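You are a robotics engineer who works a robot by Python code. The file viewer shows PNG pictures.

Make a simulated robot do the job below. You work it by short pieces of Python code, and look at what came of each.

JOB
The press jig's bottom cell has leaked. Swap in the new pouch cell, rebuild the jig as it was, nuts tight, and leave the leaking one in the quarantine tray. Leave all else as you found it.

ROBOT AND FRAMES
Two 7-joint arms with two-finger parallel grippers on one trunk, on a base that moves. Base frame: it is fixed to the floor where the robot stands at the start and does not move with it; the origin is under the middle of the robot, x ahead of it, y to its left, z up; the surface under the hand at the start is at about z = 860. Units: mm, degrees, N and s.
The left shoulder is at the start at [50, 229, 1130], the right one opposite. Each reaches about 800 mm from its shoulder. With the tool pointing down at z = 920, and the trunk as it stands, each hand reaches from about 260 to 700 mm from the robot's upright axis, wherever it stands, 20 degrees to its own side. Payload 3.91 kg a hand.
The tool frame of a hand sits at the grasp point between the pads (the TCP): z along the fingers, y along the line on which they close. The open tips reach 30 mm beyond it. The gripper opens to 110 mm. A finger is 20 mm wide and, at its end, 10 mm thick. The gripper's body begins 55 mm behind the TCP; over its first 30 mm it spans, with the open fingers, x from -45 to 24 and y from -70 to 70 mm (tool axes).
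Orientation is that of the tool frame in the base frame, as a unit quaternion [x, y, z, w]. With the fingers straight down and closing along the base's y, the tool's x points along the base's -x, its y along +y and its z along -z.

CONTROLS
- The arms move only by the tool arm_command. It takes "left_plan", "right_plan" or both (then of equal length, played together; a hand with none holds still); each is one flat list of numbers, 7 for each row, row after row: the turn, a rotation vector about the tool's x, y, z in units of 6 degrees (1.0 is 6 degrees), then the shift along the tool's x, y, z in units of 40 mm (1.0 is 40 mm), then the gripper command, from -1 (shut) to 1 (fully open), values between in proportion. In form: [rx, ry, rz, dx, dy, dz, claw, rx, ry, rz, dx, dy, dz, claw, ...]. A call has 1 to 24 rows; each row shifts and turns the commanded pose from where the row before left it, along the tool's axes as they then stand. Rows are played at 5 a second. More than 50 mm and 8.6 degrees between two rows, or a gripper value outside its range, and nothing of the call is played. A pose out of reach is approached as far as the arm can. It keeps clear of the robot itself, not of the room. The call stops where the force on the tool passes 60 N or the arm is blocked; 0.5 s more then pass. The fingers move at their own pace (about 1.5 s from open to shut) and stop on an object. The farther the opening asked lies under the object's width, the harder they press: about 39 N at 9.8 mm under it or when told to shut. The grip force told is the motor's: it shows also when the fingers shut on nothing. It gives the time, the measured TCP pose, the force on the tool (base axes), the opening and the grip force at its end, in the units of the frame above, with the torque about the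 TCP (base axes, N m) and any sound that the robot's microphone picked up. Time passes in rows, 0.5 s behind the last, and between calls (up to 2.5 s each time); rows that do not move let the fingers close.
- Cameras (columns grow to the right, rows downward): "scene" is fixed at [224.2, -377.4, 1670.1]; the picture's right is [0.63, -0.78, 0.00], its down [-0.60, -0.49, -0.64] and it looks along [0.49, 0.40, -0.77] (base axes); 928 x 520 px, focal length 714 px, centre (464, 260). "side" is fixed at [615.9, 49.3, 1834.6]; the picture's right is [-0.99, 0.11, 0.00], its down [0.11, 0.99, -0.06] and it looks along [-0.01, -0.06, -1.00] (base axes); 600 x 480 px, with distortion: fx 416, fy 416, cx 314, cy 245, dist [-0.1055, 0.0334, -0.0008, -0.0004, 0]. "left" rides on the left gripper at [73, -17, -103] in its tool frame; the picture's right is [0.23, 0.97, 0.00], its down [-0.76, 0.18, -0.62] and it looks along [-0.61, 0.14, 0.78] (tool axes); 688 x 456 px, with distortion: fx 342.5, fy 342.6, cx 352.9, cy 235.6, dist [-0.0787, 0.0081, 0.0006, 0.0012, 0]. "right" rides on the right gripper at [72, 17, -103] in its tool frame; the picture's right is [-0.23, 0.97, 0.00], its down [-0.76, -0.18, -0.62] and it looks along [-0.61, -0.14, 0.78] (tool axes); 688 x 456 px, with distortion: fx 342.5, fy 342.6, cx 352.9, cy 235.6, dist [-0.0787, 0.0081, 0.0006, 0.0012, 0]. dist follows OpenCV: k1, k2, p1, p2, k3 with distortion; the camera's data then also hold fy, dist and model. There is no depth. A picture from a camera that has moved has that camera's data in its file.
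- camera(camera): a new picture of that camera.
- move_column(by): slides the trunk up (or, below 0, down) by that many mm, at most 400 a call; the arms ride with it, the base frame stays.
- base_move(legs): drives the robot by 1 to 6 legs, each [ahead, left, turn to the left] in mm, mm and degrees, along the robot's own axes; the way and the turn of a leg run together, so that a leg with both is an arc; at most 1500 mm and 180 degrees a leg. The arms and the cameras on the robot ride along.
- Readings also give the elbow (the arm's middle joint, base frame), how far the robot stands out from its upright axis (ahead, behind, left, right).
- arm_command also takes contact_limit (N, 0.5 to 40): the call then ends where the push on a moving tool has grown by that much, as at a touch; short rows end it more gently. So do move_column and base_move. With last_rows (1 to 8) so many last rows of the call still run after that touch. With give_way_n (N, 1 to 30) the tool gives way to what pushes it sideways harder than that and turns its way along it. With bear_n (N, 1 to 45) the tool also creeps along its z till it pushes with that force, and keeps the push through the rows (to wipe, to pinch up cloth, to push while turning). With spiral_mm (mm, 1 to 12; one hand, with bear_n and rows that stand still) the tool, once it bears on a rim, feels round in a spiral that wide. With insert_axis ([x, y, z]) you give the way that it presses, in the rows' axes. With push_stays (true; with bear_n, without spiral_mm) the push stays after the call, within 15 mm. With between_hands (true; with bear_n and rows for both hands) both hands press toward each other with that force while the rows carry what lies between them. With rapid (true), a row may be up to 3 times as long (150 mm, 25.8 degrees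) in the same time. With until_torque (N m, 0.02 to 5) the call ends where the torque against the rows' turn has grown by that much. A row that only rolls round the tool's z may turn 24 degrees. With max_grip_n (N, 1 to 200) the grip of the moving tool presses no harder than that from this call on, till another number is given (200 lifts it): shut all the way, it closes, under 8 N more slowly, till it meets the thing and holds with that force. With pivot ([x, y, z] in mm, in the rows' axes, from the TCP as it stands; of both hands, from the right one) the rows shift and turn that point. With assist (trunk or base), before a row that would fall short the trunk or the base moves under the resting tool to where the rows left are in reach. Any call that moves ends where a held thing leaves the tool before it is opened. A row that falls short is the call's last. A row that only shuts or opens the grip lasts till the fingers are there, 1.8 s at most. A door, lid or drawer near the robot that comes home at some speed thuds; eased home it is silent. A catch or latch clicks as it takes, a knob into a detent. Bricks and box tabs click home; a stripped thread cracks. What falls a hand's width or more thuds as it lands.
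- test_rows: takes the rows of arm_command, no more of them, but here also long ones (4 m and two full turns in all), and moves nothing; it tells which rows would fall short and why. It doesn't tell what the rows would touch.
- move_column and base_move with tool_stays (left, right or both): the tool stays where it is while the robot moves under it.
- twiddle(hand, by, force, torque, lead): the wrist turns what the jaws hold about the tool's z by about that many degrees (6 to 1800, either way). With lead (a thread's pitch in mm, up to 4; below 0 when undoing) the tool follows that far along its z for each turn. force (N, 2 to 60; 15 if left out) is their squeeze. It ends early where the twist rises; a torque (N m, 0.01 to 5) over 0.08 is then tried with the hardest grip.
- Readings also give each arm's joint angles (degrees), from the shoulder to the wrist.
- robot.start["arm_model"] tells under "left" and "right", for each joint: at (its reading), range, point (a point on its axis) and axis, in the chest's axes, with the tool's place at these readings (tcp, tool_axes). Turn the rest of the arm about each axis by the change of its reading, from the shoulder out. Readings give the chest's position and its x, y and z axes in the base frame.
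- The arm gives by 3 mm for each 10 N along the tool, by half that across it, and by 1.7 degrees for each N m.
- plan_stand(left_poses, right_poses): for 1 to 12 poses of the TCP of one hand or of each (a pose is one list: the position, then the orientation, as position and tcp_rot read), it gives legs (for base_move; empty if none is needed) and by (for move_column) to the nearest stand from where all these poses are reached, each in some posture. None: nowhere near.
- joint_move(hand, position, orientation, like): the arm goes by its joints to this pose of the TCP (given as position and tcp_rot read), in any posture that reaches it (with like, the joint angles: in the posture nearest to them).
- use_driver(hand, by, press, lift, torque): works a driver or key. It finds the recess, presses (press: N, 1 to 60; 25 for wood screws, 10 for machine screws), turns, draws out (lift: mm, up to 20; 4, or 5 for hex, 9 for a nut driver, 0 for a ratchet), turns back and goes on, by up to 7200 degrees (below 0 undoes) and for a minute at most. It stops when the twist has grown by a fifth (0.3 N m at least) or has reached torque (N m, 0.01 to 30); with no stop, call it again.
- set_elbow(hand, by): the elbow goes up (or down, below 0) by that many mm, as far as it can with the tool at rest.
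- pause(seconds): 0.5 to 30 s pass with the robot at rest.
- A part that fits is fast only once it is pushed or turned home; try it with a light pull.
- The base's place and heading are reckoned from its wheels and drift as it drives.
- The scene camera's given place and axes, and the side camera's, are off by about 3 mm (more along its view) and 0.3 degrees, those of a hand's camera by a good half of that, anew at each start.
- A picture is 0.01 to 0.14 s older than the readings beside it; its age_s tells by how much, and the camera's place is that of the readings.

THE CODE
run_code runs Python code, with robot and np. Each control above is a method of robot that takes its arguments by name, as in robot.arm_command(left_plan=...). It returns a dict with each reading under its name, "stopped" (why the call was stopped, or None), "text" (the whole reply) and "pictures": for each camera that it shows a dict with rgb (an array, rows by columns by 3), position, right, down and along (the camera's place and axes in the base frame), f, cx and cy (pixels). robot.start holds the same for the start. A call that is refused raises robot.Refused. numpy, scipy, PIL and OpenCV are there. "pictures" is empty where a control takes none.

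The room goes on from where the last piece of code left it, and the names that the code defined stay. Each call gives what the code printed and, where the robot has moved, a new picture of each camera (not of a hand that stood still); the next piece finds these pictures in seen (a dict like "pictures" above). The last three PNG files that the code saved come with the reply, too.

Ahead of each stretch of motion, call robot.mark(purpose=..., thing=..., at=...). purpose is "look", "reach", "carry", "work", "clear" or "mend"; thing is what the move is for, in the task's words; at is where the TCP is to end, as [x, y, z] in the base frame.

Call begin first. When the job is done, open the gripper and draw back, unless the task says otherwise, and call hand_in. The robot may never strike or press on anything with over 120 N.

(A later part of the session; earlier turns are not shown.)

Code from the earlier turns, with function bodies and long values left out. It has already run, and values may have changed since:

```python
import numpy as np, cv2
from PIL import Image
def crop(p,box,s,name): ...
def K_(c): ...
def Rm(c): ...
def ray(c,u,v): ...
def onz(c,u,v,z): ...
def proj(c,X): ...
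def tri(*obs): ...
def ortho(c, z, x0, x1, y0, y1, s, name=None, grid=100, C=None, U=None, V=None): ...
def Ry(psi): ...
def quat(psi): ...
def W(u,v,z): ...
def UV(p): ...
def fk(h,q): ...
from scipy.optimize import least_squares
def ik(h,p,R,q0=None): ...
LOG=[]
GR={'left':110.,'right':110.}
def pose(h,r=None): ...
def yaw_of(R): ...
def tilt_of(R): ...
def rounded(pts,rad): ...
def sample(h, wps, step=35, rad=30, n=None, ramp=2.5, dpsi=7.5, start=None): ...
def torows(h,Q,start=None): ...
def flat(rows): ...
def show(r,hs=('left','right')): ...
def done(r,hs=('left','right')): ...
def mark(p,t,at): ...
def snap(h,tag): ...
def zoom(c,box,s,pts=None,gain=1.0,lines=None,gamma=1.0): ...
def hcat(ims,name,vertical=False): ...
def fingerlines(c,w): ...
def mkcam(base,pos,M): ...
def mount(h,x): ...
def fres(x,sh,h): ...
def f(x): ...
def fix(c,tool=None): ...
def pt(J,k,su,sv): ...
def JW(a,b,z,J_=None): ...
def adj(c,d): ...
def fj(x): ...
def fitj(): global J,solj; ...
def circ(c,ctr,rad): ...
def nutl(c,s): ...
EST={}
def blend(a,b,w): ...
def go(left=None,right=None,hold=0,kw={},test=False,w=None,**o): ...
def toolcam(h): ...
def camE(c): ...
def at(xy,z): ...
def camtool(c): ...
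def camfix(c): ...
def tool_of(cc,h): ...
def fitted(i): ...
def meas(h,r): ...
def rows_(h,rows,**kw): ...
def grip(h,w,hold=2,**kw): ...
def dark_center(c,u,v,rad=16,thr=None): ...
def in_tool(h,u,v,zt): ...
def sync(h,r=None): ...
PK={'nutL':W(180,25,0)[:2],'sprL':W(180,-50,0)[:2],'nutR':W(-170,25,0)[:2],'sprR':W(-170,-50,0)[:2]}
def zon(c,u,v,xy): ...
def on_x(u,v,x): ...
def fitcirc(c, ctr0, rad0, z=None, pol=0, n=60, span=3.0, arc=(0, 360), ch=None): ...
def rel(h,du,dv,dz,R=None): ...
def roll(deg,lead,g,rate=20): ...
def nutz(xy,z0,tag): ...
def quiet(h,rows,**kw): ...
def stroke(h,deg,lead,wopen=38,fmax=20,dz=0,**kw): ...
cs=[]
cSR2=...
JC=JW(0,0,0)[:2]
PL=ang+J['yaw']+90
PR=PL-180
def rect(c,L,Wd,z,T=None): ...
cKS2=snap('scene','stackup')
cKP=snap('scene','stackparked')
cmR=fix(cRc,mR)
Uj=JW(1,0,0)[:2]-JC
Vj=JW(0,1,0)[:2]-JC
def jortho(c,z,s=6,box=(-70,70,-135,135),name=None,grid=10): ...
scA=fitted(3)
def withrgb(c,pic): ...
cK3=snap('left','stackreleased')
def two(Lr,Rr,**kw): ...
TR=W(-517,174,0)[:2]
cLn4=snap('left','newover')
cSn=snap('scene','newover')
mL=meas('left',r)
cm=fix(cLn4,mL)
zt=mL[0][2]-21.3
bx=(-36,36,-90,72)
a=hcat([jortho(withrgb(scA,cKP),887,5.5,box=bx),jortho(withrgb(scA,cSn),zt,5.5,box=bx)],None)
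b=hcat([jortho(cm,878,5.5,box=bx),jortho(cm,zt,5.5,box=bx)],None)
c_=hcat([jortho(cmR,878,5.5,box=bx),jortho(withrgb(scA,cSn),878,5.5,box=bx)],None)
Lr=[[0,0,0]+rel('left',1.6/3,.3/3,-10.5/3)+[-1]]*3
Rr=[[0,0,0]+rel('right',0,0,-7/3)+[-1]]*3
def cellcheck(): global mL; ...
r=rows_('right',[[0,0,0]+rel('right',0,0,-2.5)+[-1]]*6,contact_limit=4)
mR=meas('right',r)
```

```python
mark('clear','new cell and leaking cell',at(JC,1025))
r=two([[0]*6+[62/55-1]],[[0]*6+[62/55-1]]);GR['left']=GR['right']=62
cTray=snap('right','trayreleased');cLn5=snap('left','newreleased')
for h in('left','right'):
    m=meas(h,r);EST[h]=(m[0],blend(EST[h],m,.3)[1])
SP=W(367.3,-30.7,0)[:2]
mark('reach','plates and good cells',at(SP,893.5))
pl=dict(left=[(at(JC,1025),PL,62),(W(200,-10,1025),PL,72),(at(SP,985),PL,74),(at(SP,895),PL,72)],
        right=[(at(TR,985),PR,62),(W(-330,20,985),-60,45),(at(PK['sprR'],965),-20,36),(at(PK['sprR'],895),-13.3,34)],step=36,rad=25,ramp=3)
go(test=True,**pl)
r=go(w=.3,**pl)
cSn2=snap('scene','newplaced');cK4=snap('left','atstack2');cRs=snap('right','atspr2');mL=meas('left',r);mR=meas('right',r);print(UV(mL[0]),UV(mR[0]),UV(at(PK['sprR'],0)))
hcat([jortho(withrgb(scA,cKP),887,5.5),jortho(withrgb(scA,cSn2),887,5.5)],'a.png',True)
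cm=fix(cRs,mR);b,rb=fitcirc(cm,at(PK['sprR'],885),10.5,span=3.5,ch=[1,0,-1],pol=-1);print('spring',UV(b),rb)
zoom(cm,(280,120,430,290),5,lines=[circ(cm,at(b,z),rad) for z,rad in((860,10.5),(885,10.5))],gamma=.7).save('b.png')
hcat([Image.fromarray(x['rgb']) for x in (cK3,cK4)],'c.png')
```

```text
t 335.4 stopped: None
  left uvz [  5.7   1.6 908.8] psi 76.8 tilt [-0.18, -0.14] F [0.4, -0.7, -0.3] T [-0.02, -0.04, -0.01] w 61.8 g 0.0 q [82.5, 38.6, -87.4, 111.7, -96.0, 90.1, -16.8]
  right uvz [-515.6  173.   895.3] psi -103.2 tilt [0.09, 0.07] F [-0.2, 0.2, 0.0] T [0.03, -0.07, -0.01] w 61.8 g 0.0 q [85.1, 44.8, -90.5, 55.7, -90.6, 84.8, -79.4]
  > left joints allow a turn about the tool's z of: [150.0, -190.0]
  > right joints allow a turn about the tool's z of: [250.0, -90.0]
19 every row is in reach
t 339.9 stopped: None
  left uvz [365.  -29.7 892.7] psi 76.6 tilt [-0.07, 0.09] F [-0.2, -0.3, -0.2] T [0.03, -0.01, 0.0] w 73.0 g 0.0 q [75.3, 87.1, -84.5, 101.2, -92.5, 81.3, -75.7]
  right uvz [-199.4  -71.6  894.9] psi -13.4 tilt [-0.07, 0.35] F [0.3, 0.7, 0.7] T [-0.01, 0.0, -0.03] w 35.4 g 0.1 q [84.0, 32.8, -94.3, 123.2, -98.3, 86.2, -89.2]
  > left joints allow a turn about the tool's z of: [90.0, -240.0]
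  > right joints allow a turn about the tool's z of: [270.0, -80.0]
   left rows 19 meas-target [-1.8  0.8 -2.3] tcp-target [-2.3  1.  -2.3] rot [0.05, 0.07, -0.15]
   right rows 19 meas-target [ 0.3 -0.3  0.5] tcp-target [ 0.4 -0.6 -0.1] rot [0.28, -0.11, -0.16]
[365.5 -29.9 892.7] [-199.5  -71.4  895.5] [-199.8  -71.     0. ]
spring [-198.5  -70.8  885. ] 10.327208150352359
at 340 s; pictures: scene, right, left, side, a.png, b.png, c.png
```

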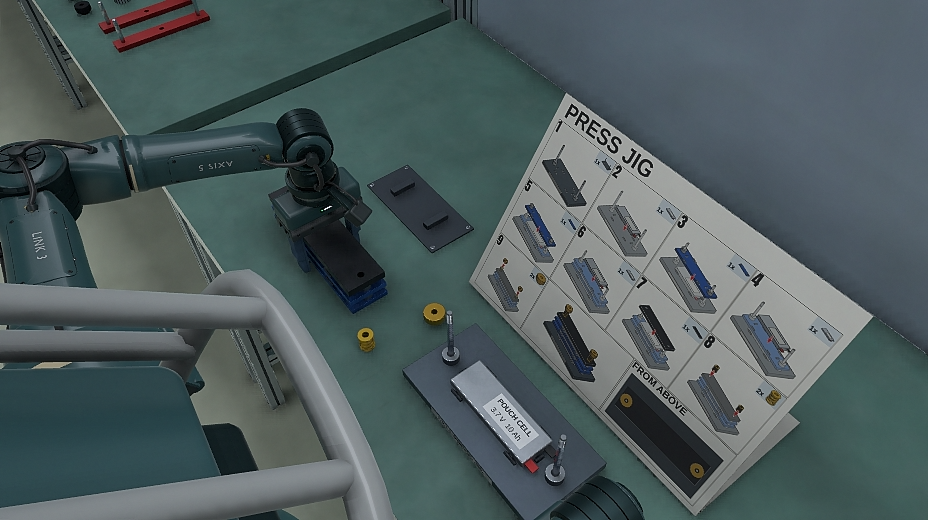

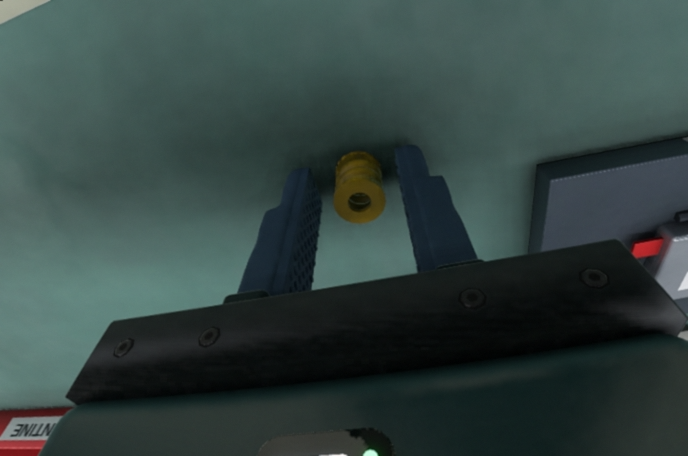

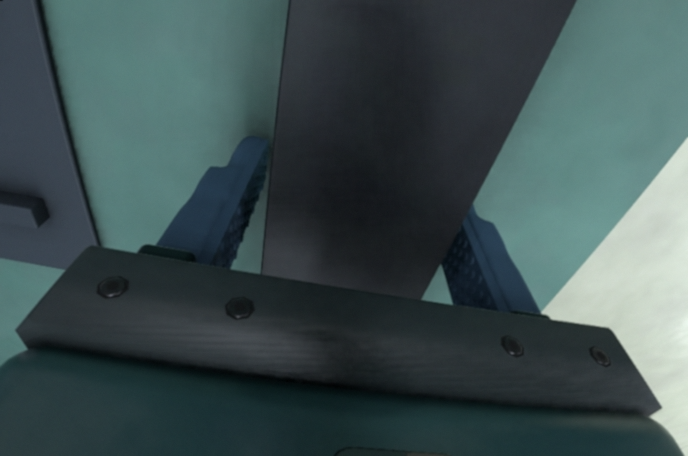

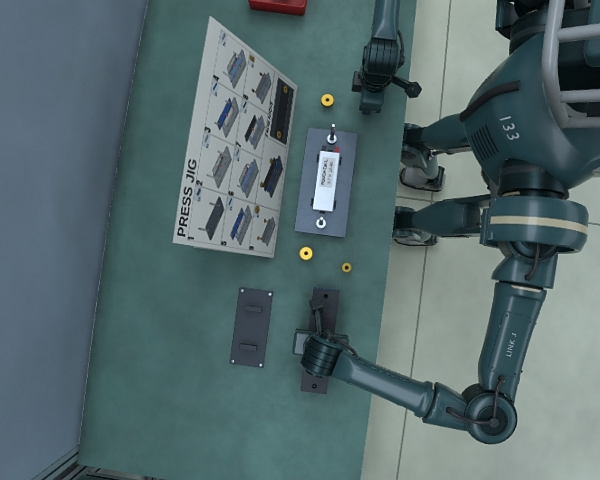

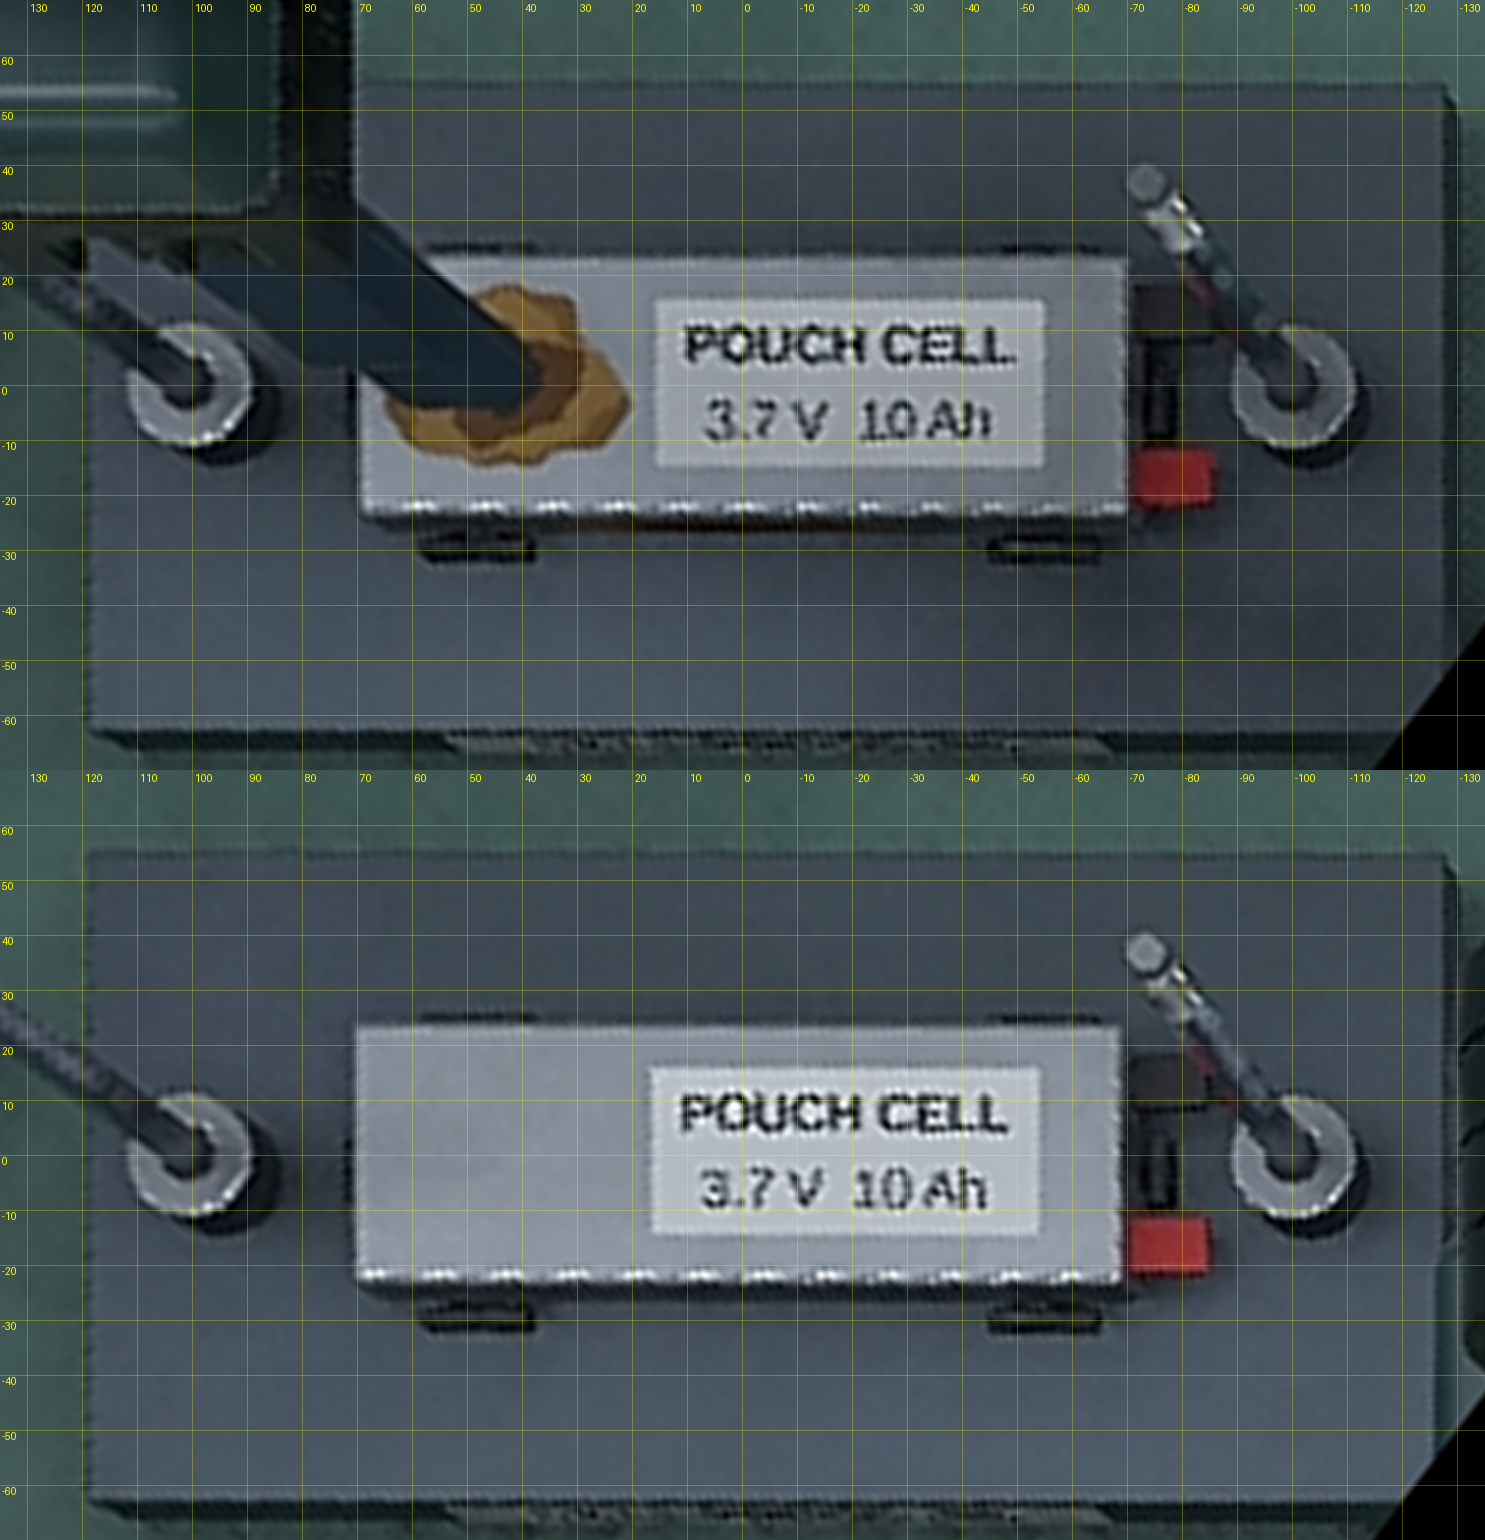

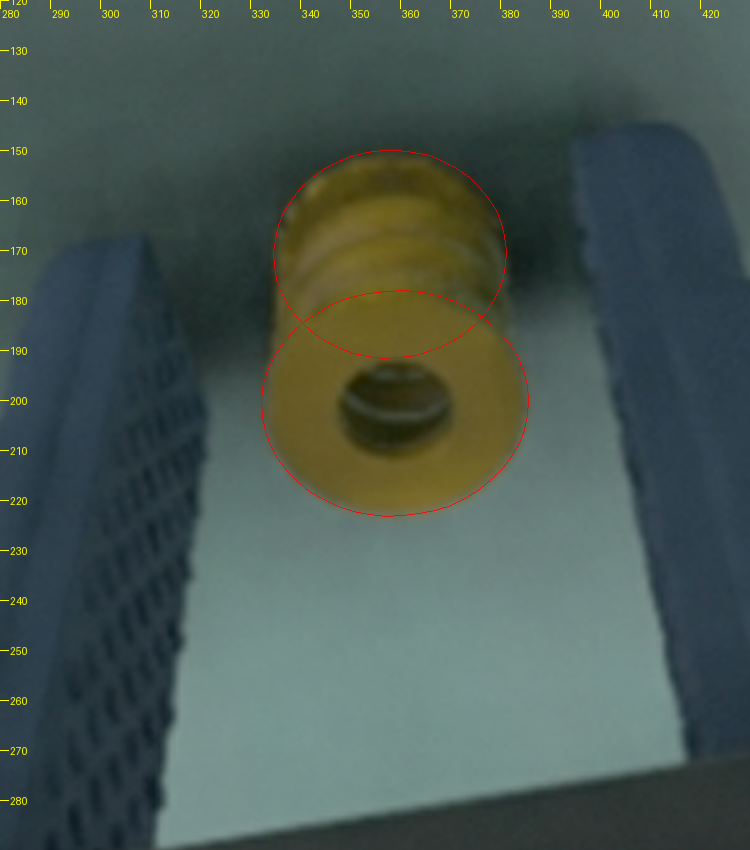

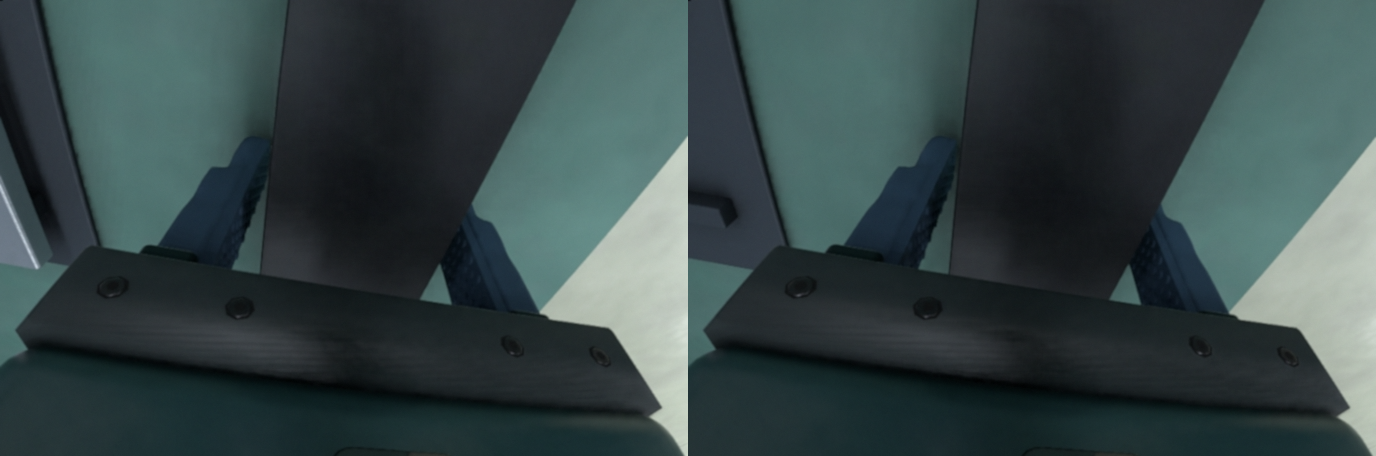

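```python
r=grip('left',0,hold=3,max_grip_n=200);print(r['left_mean force'])
mL=meas('left',r);print(UV(mL[0]),yaw_of(mL[1]),tilt_of(mL[1]));STKG=mL;cKS5=snap('scene','regrip')
r=grip('right',0,hold=2,max_grip_n=12)
cSR3=snap('right','springheld2');print(dark_center(cSR3,356,201,14),dark_center(cSR2,356,201,14))
for pz in [(W(-215,-10,1010),-13.3),(W(-205,-10,1030),5),(W(-200,0,1030),15)]:
    c=fix(cSR3,(pz[0],Ry(pz[1])))
    print(pz,proj(c,[JW(-115,s*28.7,z) for s in(-1,1) for z in(981,1033)]+[JW(-100,0,z) for z in (887,960,1033)]).round().tolist())
```

```text
t 341.6 stopped: None
  left uvz [365.1 -29.9 892.9] psi 76.6 tilt [-0.07, 0.09] F [0.1, -0.3, 0.1] T [0.0, -0.02, -0.01] w 57.8 g 38.5 q [75.3, 87.1, -84.4, 101.2, -92.5, 81.3, -75.7]
  > left joints allow a turn about the tool's z of: [90.0, -240.0]
[-0.21, -0.22, 0.05]
[365.6 -30.  892.9] 76.58536050462105 [-0.1  0. ]
t 343.6 stopped: None
  right uvz [-199.4  -71.6  895. ] psi -13.6 tilt [-0.07, 0.35] F [-0.3, 0.0, -0.4] T [-0.03, -0.06, 0.05] w 19.5 g 10.7 q [84.0, 32.8, -94.3, 123.2, -98.3, 86.2, -89.1]
  > right joints allow a turn about the tool's z of: [270.0, -80.0]
(np.float64(356.9224265831429), np.float64(202.26836304547487)) (np.float64(356.0449110122358), np.float64(201.28921023359288))
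(array([ 508.1, -356.7, 1010. ]), -13.3) [[615.0, 90.0], [726.0, 147.0], [590.0, 210.0], [662.0, 290.0], [542.0, 88.0], [608.0, 131.0], [735.0, 221.0]]
(array([ 510.4, -347. , 1030. ]), 5) [[557.0, 146.0], [622.0, 205.0], [514.0, 238.0], [554.0, 308.0], [501.0, 131.0], [543.0, 179.0], [616.0, 265.0]]
(array([ 521.3, -344.5, 1030. ]), 15) [[548.0, 157.0], [609.0, 219.0], [492.0, 244.0], [525.0, 314.0], [488.0, 141.0], [526.0, 190.0], [591.0, 278.0]]
at 344 s; pictures: scene, right, left, side
```

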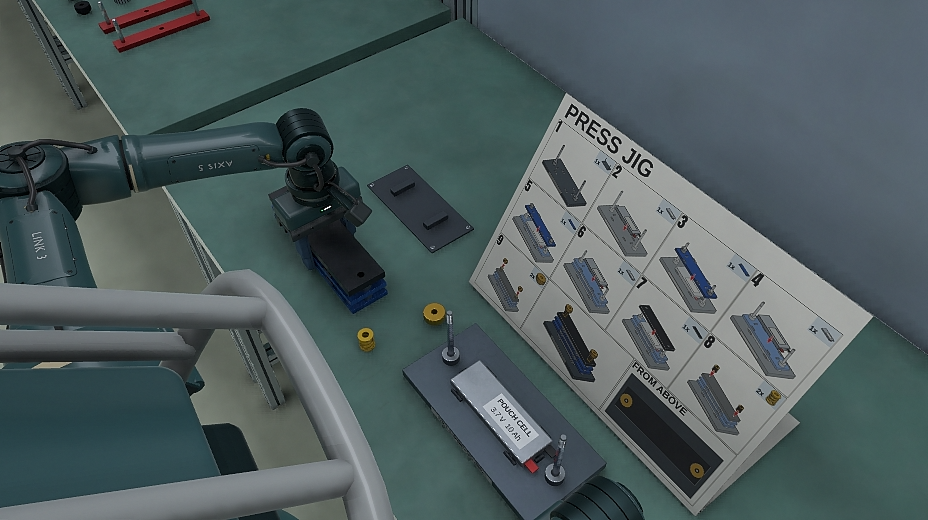

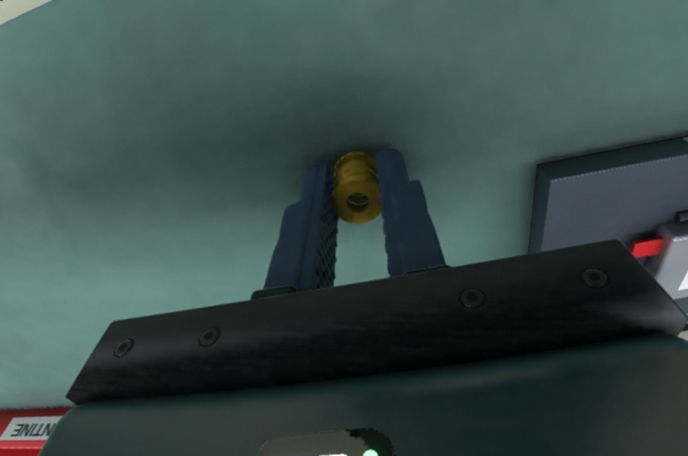

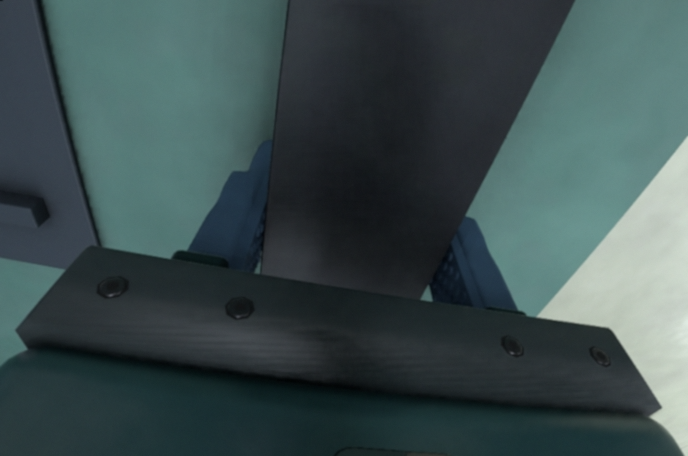

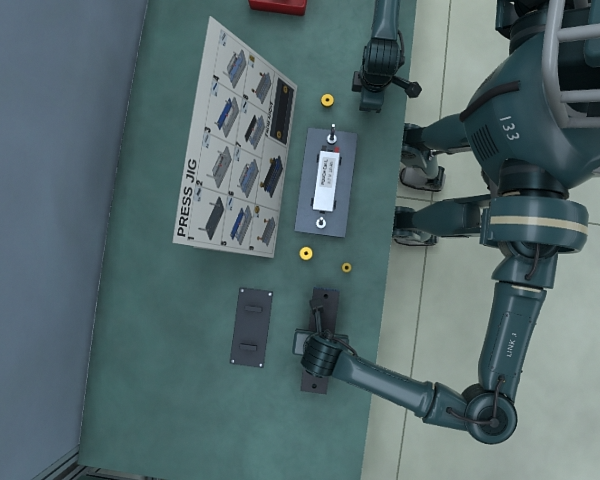

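```python
EST['left']=(at(.5*(STKG[0]+EST['left'][0]),893.6),EST['left'][1])
TJ=W(5.2,1.8,0)[:2]
mark('carry','plates and good cells',at(JC,921))
r=go(left=[(at(SP,1032),PL,0),(at(TJ,1032),PL,0),(at(TJ,1016),PL,0)],right=[(at(PK['sprR'],950),-13.3,0),(W(-215,15,1030),-5,0)],step=27,rad=40,ramp=3,w=0)
def stackpics():
    global mL,mR,cs,cr,cl,cd
    cs=snap('scene','hover');cr=snap('right','hover');cl=snap('left','hover');cd=snap('side','hover');mL=meas('left',r);mR=meas('right',r)
    print('L',UV(mL[0]),round(yaw_of(mL[1]),2),np.round(tilt_of(mL[1]),2).tolist(),'R',UV(mR[0]))
stackpics()
hcat([zoom(x,(405,250,625,470),4,gamma=.7) for x in (cKS2,cs)],'a.png')
zoom(cr,(470,40,688,290),4.5,gamma=.6).save('b.png')
```

```text
t 349.0 stopped: None
  left uvz [   5.6    2.4 1015.8] psi 76.8 tilt [-0.25, -0.05] F [-0.5, -0.2, -14.3] T [-0.05, -0.03, 0.03] w 57.8 g 38.8 q [92.6, 37.7, -79.4, 110.5, -83.5, 100.6, -16.2]
  right uvz [-215.4   15.6 1029.5] psi -5.2 tilt [-0.34, 0.02] F [0.4, -0.2, 0.1] T [0.0, 0.03, 0.02] w 19.5 g 10.8 q [96.5, 31.6, -82.2, 104.8, -81.5, 99.4, -114.0]
  > left joints allow a turn about the tool's z of: [150.0, -190.0]
  > right joints allow a turn about the tool's z of: [290.0, -50.0]
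   left rows 21 meas-target [ 1.2 -0.   0.3] tcp-target [ 0.4  0.6 -0.2] rot [-0.17, 0.34, -0.08]
   right rows 21 meas-target [-0.7  0.4 -0.6] tcp-target [-0.4  0.6 -0.5] rot [0.04, 0.25, -0.19]
L [   6.4    1.8 1016.3] 76.66 [-0.34, -0.17] R [-215.7   15.4 1029.4]
at 349 s; pictures: scene, right, left, side, a.png, b.png
```

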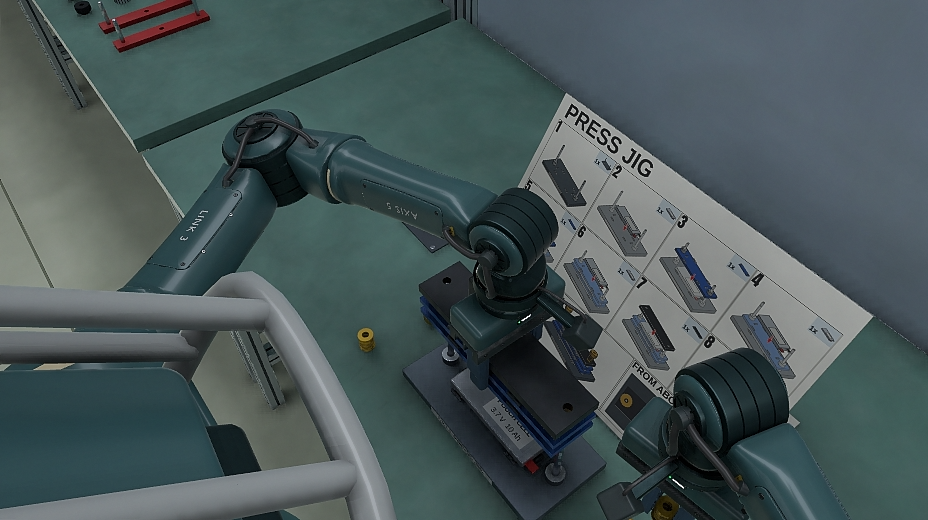

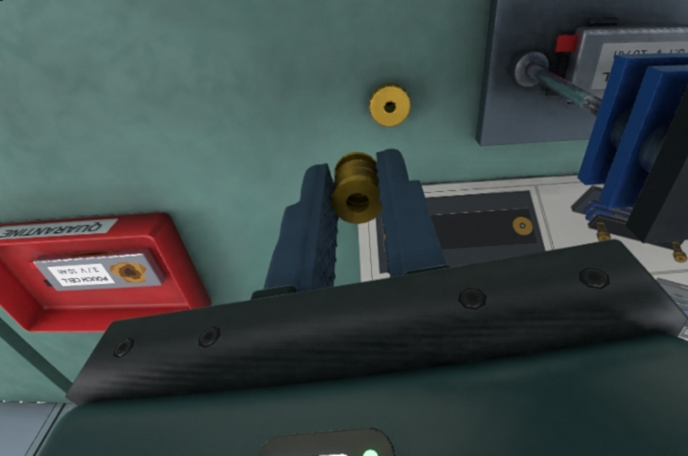

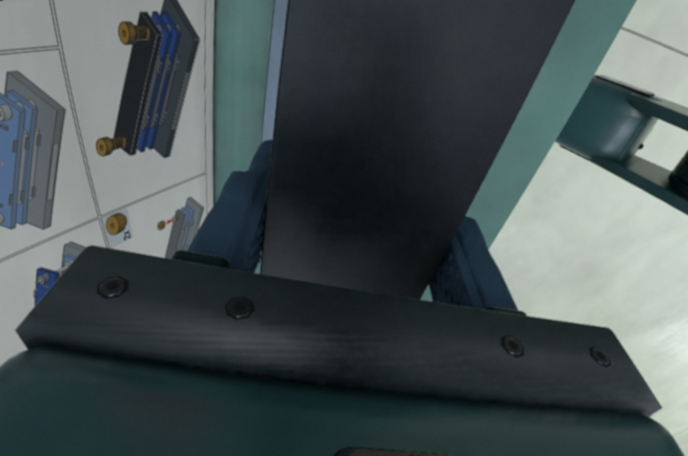

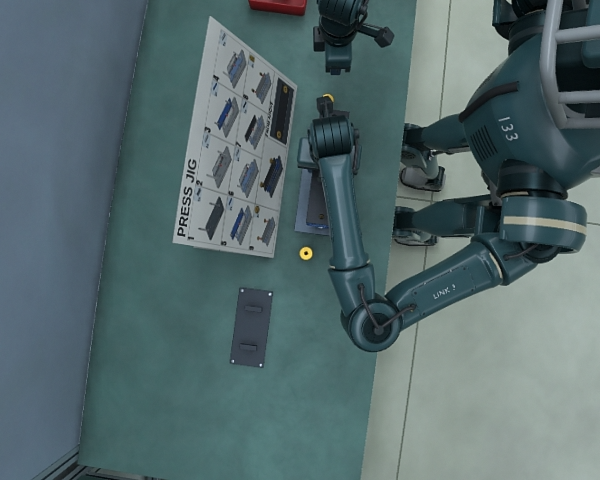

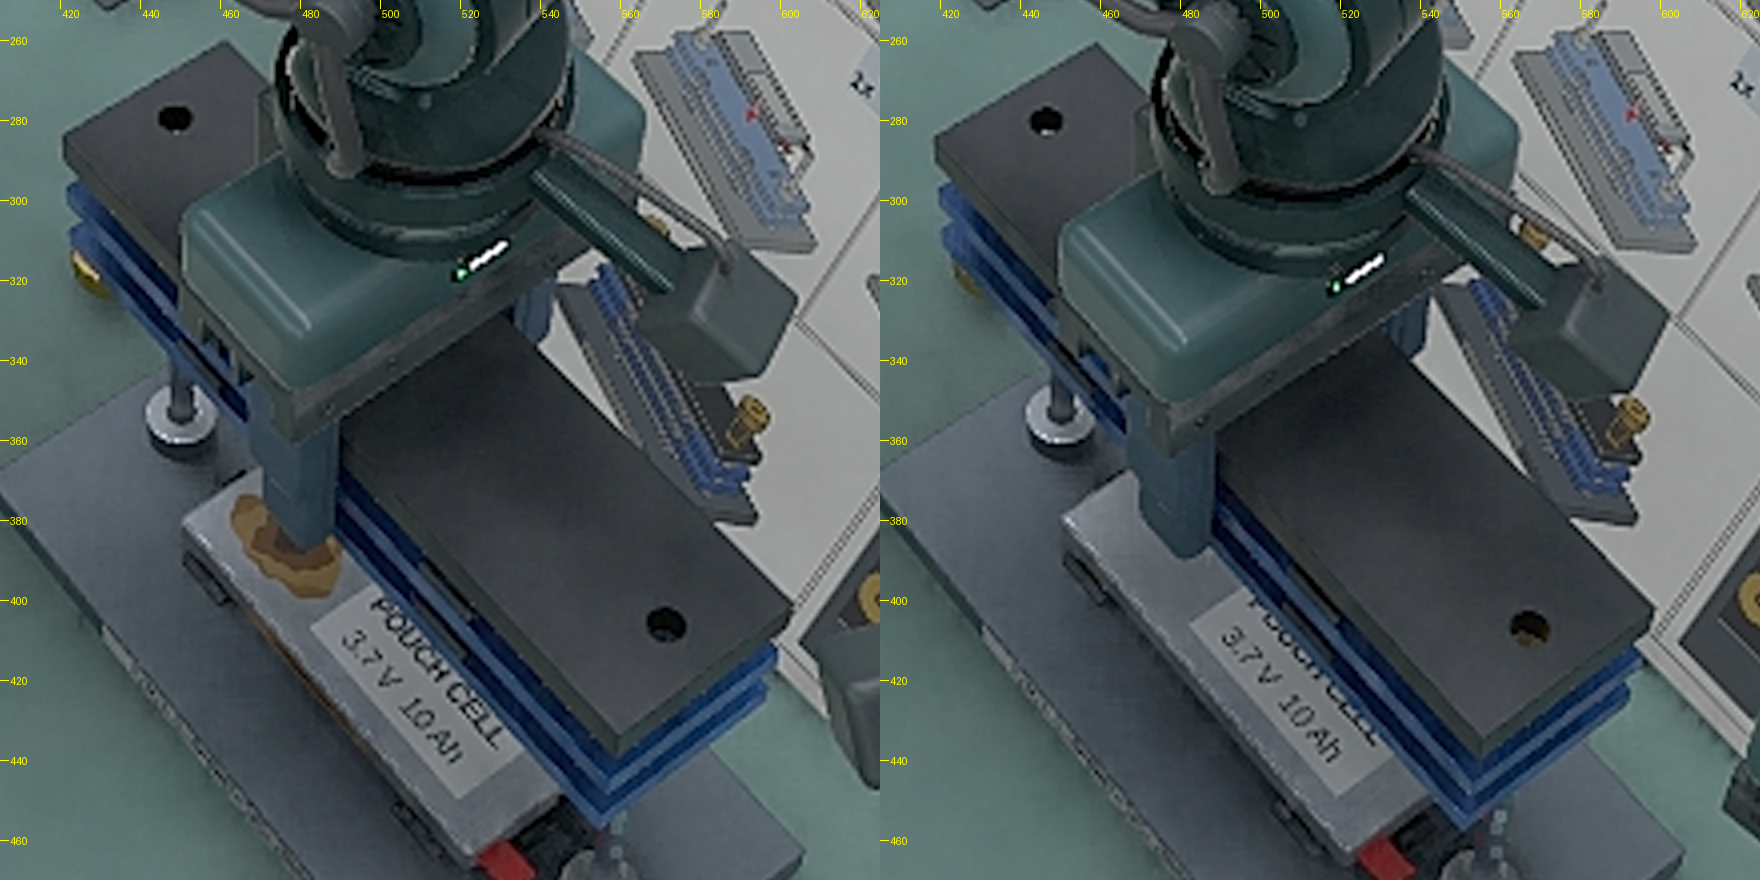

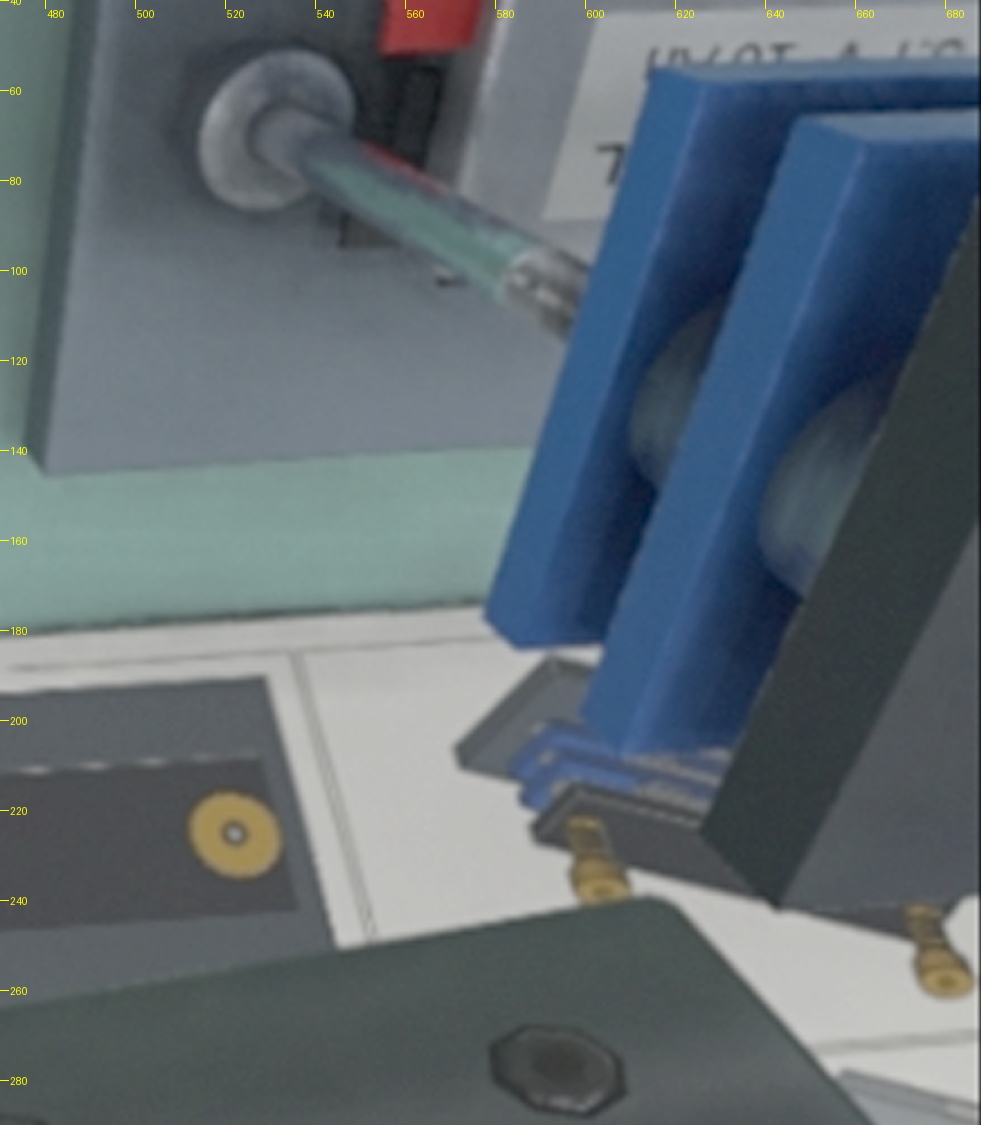

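```python
def Jc(p): d=np.array(p)[:2]-JC;return np.array([d@Uj,d@Vj,p[2]])
def holes(c,zt):
    out=[]
    for s in(1,-1):
        u,v=proj(scA,JW(s*100.3,0,zt))[0]
        for k in range(3): u,v=dark_center(c,u,v,8)
        out.append((u,v))
    return out
for c,zt in ((cKS2,1041.8),(cs,mL[0][2]+18.7)):
    hs=holes(c,zt);print(np.round(hs,2).tolist(),[np.round(Jc(onz(scA,u,v,zt)),2).tolist() for u,v in hs])
# post tips in the scene camera
hcat([zoom(cSn2,(440,303,458,325),25,pts=proj(scA,[JW(100.3,0,977)])),zoom(cSn2,(554,427,572,449),25,pts=proj(scA,[JW(-100.3,0,977)]))],'a.png')
cm=fix(cr,mR)
obs=[('z1b',-1,-1,615,55.5),('z1t',-1,-1,626.5,58.5),('z1b',-1,1,577,177),('z1t',-1,1,584.5,184.2),('z2b',-1,-1,647.3,65.5),('z2t',-1,-1,662,71),('z2b',-1,1,598.5,198.5),('z2t',-1,1,608,207.7),('ztb',-1,1,625,224.8),('ztt',-1,1,642.5,242.5)]
fixo=[(JW(-125,59.4,875.1),479.8,145.8),(JW(-100.3,0,887),531.3,68.7),(JW(-100.3,0,958),588.3,101.5)]
hs=holes(cs,1035)
def fs(x):
    cc=adj(cm,np.r_[x[4:7],0,0,0]);T=lambda a,b,z:JW(a+x[0]+b*x[3],b+x[1]-a*x[3],z+x[2])
    X=[T(su*115,sv*28.7,J[k]) for k,su,sv,_,_ in obs]
    r1=(proj(cc,X)-np.array([o[3:] for o in obs])).ravel()/.7
    r2=((proj(cc,[o[0] for o in fixo])-np.array([o[1:] for o in fixo]))/np.array([[.5,.5],[.5,.5],[8,3]])).ravel()
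    r3=(proj(scA,[T(s*100.3,0,939.6) for s in(1,-1)])-np.array(hs)).ravel()/.3
    return np.r_[r1,r2,r3,x[4:7]/.7,(x[2]-(mL[0][2]+18.7-939.6))/.7]
s=least_squares(fs,[0,0,95,0,0,0,0]);print(np.round(s.x,2).tolist(),'yaw',np.degrees(s.x[3]),s.fun)
```

```text
[[448.7, 279.45], [571.46, 406.04]] [[98.97, 0.51, 1041.8], [-100.42, 2.05, 1041.8]]
[[446.41, 280.09], [567.51, 406.14]] [[104.17, 0.95, 1035.04], [-95.91, 1.95, 1035.04]]
[3.97, 1.18, 95.5, 0.0, 0.06, 0.51, -0.01] yaw 0.06148837991486569 [-0.5 -1.1  0.3  0.6 -0.3  0.1  0.7  1.2  0.   1.   0.1  0.7  0.4 -0.1
  0.5  0.3  0.3 -0.1 -0.4 -1.  -0.4 -1.5 -0.4 -0.4 -0.1 -0.4  0.1 -0.5
 -0.7  2.1  0.1  0.7 -0.   0.1]
at 349 s; pictures: a.png
```

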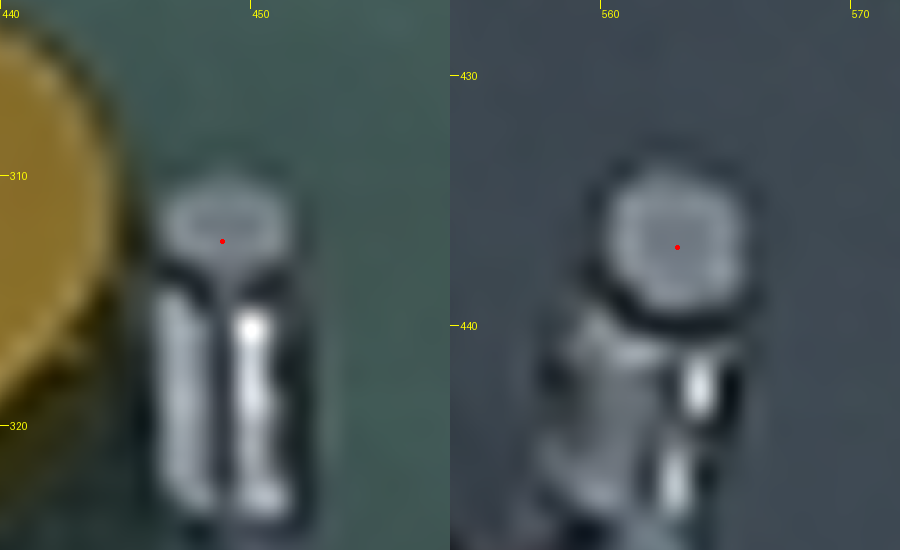

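```python
r=rows_('left',[[0,0,0]+rel('left',-3.2/3,-.6/3,-2/3)+[-1]]*3)
stackpics();zt=mL[0][2]+18.7
hs=holes(cs,zt);print(np.round(hs,2).tolist(),[np.round(Jc(onz(scA,u,v,zt)),2).tolist() for u,v in hs])
def track(c0,c1,pts,win=7):
    g0,g1=[cv2.cvtColor(c['rgb'],cv2.COLOR_RGB2GRAY) for c in (c0,c1)]
    p1,st,er=cv2.calcOpticalFlowPyrLK(g0,g1,np.float32(pts).reshape(-1,1,2),None,winSize=(2*win+1,2*win+1),maxLevel=2)
    return p1[:,0]
crA=[c for c in LOG if c['hand']=='right' and c['tag']=='hover'][0]
obsA=list(obs)
def refit():
    global obs,cm,fixo,hs
    p1=track(crA,cr,[o[3:] for o in obsA]);keep=[2,3,0,1,4,5,8,9]
    obs=[obsA[i][:3]+tuple(p1[i]) for i in keep]
    s=least_squares(fs,[0,0,93,0,0,0,0]);print(np.round(s.x,2).tolist(),'yaw',np.degrees(s.x[3]),s.fun)
    zoom(cr,(470,40,688,290),4,gamma=.6,pts=p1).save('b.png')
refit()
```

```text
t 350.2 stopped: None
  left uvz [   2.5    2.5 1014.9] psi 76.8 tilt [-0.25, -0.05] F [0.7, 0.3, -14.6] T [-0.05, 0.01, -0.03] w 57.8 g 39.4 q [92.4, 37.1, -79.6, 110.3, -83.8, 100.3, -15.8]
  > left joints allow a turn about the tool's z of: [150.0, -190.0]
L [   3.7    2.3 1014.9] 76.69 [-0.35, -0.08] R [-215.8   15.6 1029.4]
[[448.39, 283.13], [569.64, 410.12]] [[100.2, 0.76, 1033.65], [-99.96, 1.27, 1033.65]]
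[0.65, 0.98, 93.36, 0.01, -0.19, -0.02, 0.42] yaw 0.3134256780488754 [ -1.   -1.9 -10.1  -0.2  -0.4  -1.7   3.9   0.9   1.    1.8   0.8   1.5
   1.5   0.8   1.1  -0.5   0.7  -1.8   0.6  -0.4   0.   -0.4  -2.1   0.3
  -0.3  -0.1  -0.3  -0.    0.6  -1. ]
at 350 s; pictures: scene, left, side, b.png
```

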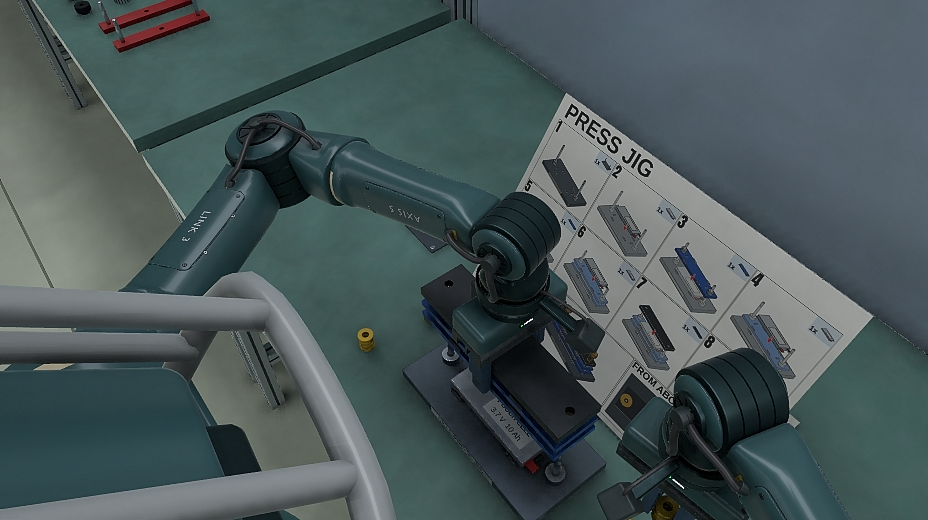

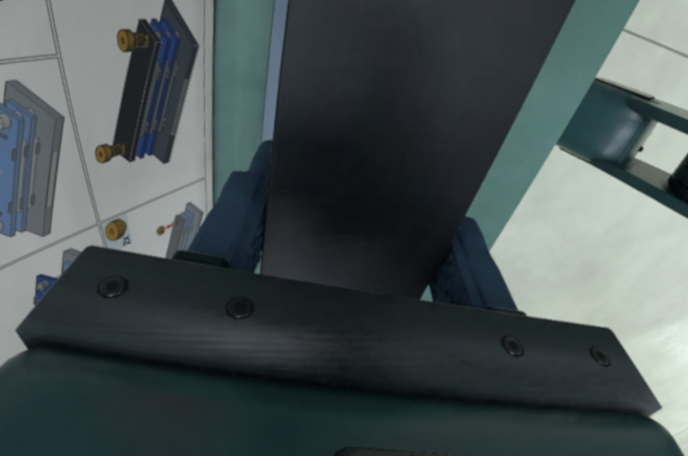

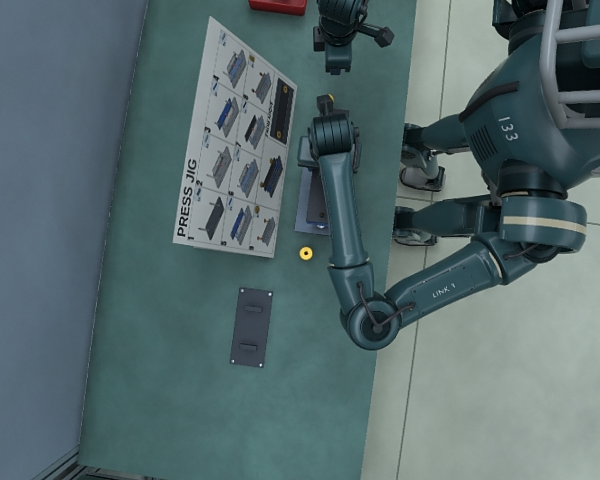

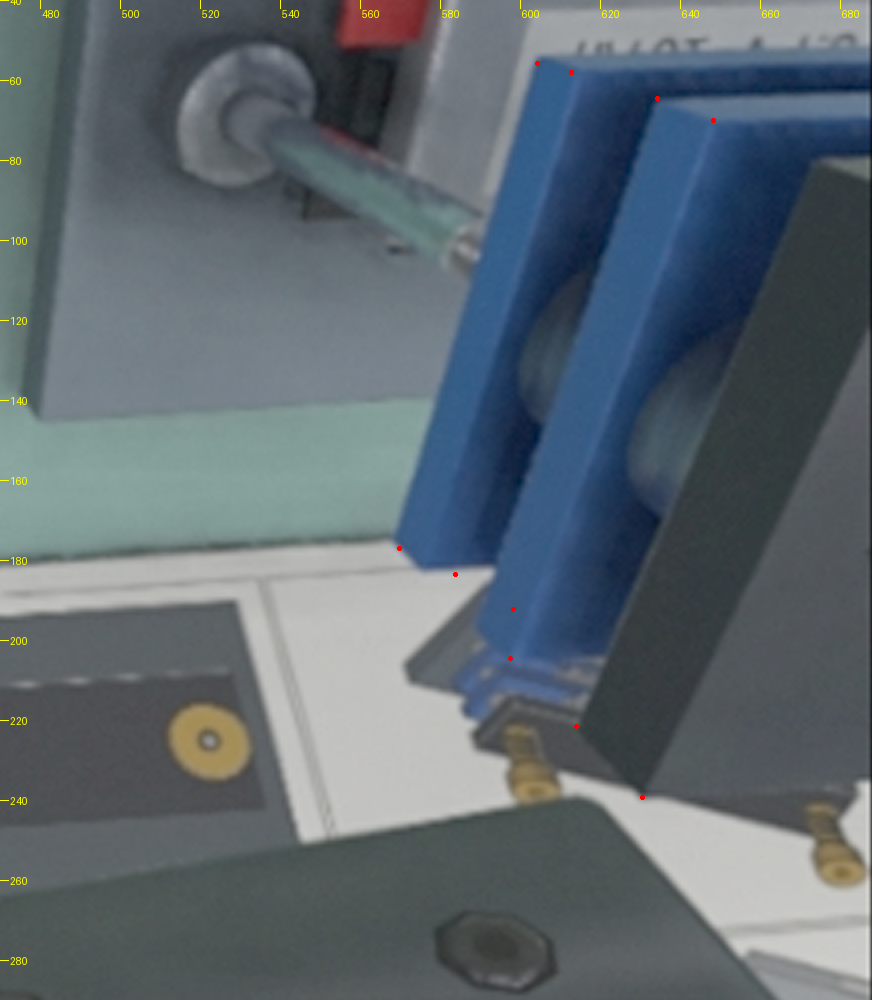

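```python
obs[0]=obs[0][:3]+(568.5,175.3);obs[1]=obs[1][:3]+(575.3,182.3)
s=least_squares(fs,[0,0,93,0,0,0,0]);print(np.round(s.x,2).tolist(),'yaw',np.degrees(s.x[3]))
EST['left']=(mL[0],EST['left'][1])
r=rows_('left',[[0,0,0]+rel('left',0,-.4,-1.5)+[-1]]+[[0,0,0]+rel('left',0,0,-2)+[-1]]*6+[[0]*6+[-1]]*2,contact_limit=6)
print(r.get('left_mean force'))
```

```text
[0.38, 1.12, 93.43, 0.0, -0.23, 0.27, 0.41] yaw 0.08932757486787324
t 352.1 stopped: None
  left uvz [   2.7    0.6 1001.2] psi 76.6 tilt [-0.27, -0.21] F [1.2, 0.2, -11.7] T [-0.09, -0.01, -0.04] w 57.8 g 38.7 q [91.0, 37.3, -80.4, 111.2, -85.3, 99.1, -15.6]
  > left joints allow a turn about the tool's z of: [150.0, -190.0]
[0.98, 0.28, -12.44]
at 352 s; pictures: scene, left, side
```

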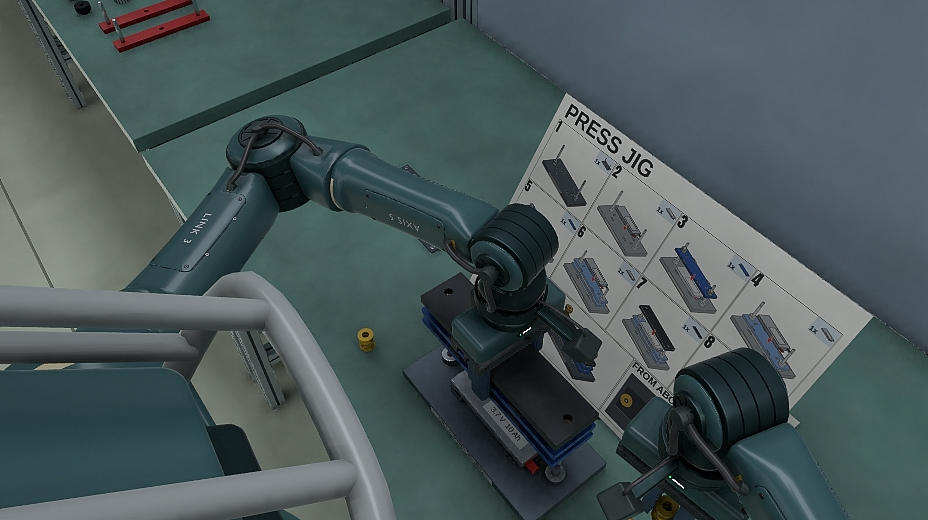

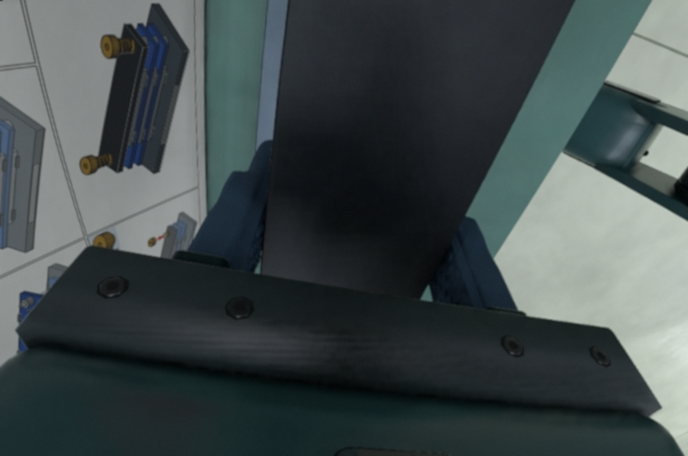

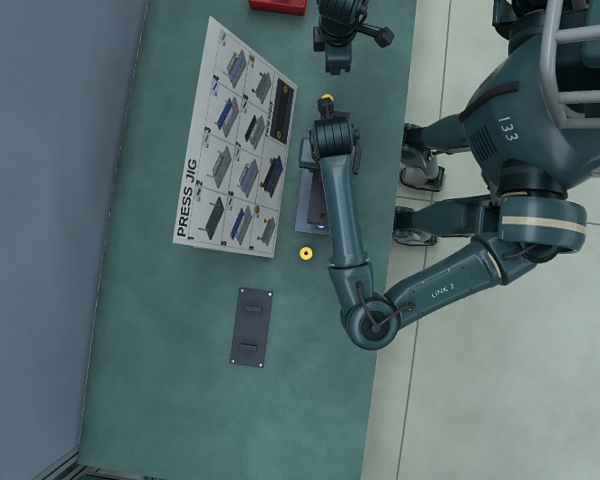

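```python
rw=[[0,0,0]+rel('left',0,.4,-3)+[-1]]+[[0,0,0]+rel('left',0,0,-4.5)+[-1]]*15+[[0,0,0]+rel('left',0,0,-2.5)+[-1]]*6
r=rows_('left',rw,contact_limit=14)
stackpics()
zoom(cs,(395,290,615,520),5,gamma=.7).save('a.png')
```

```text
t 353.7 stopped: stopped in row 5 (left hand): the force on the tool changed by as much as was asked; the commanded pose now lies on the row's line, as far along as the tool got
  left uvz [  3.5   1.8 991.7] psi 76.6 tilt [0.07, -0.09] F [1.5, -1.2, -14.3] T [-0.02, -0.05, 0.0] w 57.8 g 38.8 q [90.0, 37.6, -81.0, 111.8, -86.8, 98.2, -15.5]
  > left joints allow a turn about the tool's z of: [150.0, -190.0]
  > stopped in row 5 (left hand): the force on the tool changed by as much as was asked; the commanded pose now lies on the row's line, as far along as the tool got
L [  3.4   1.7 991.8] 76.69 [0.03, -0.14] R [-215.8   15.7 1029.4]
at 354 s; pictures: scene, left, side, a.png
```

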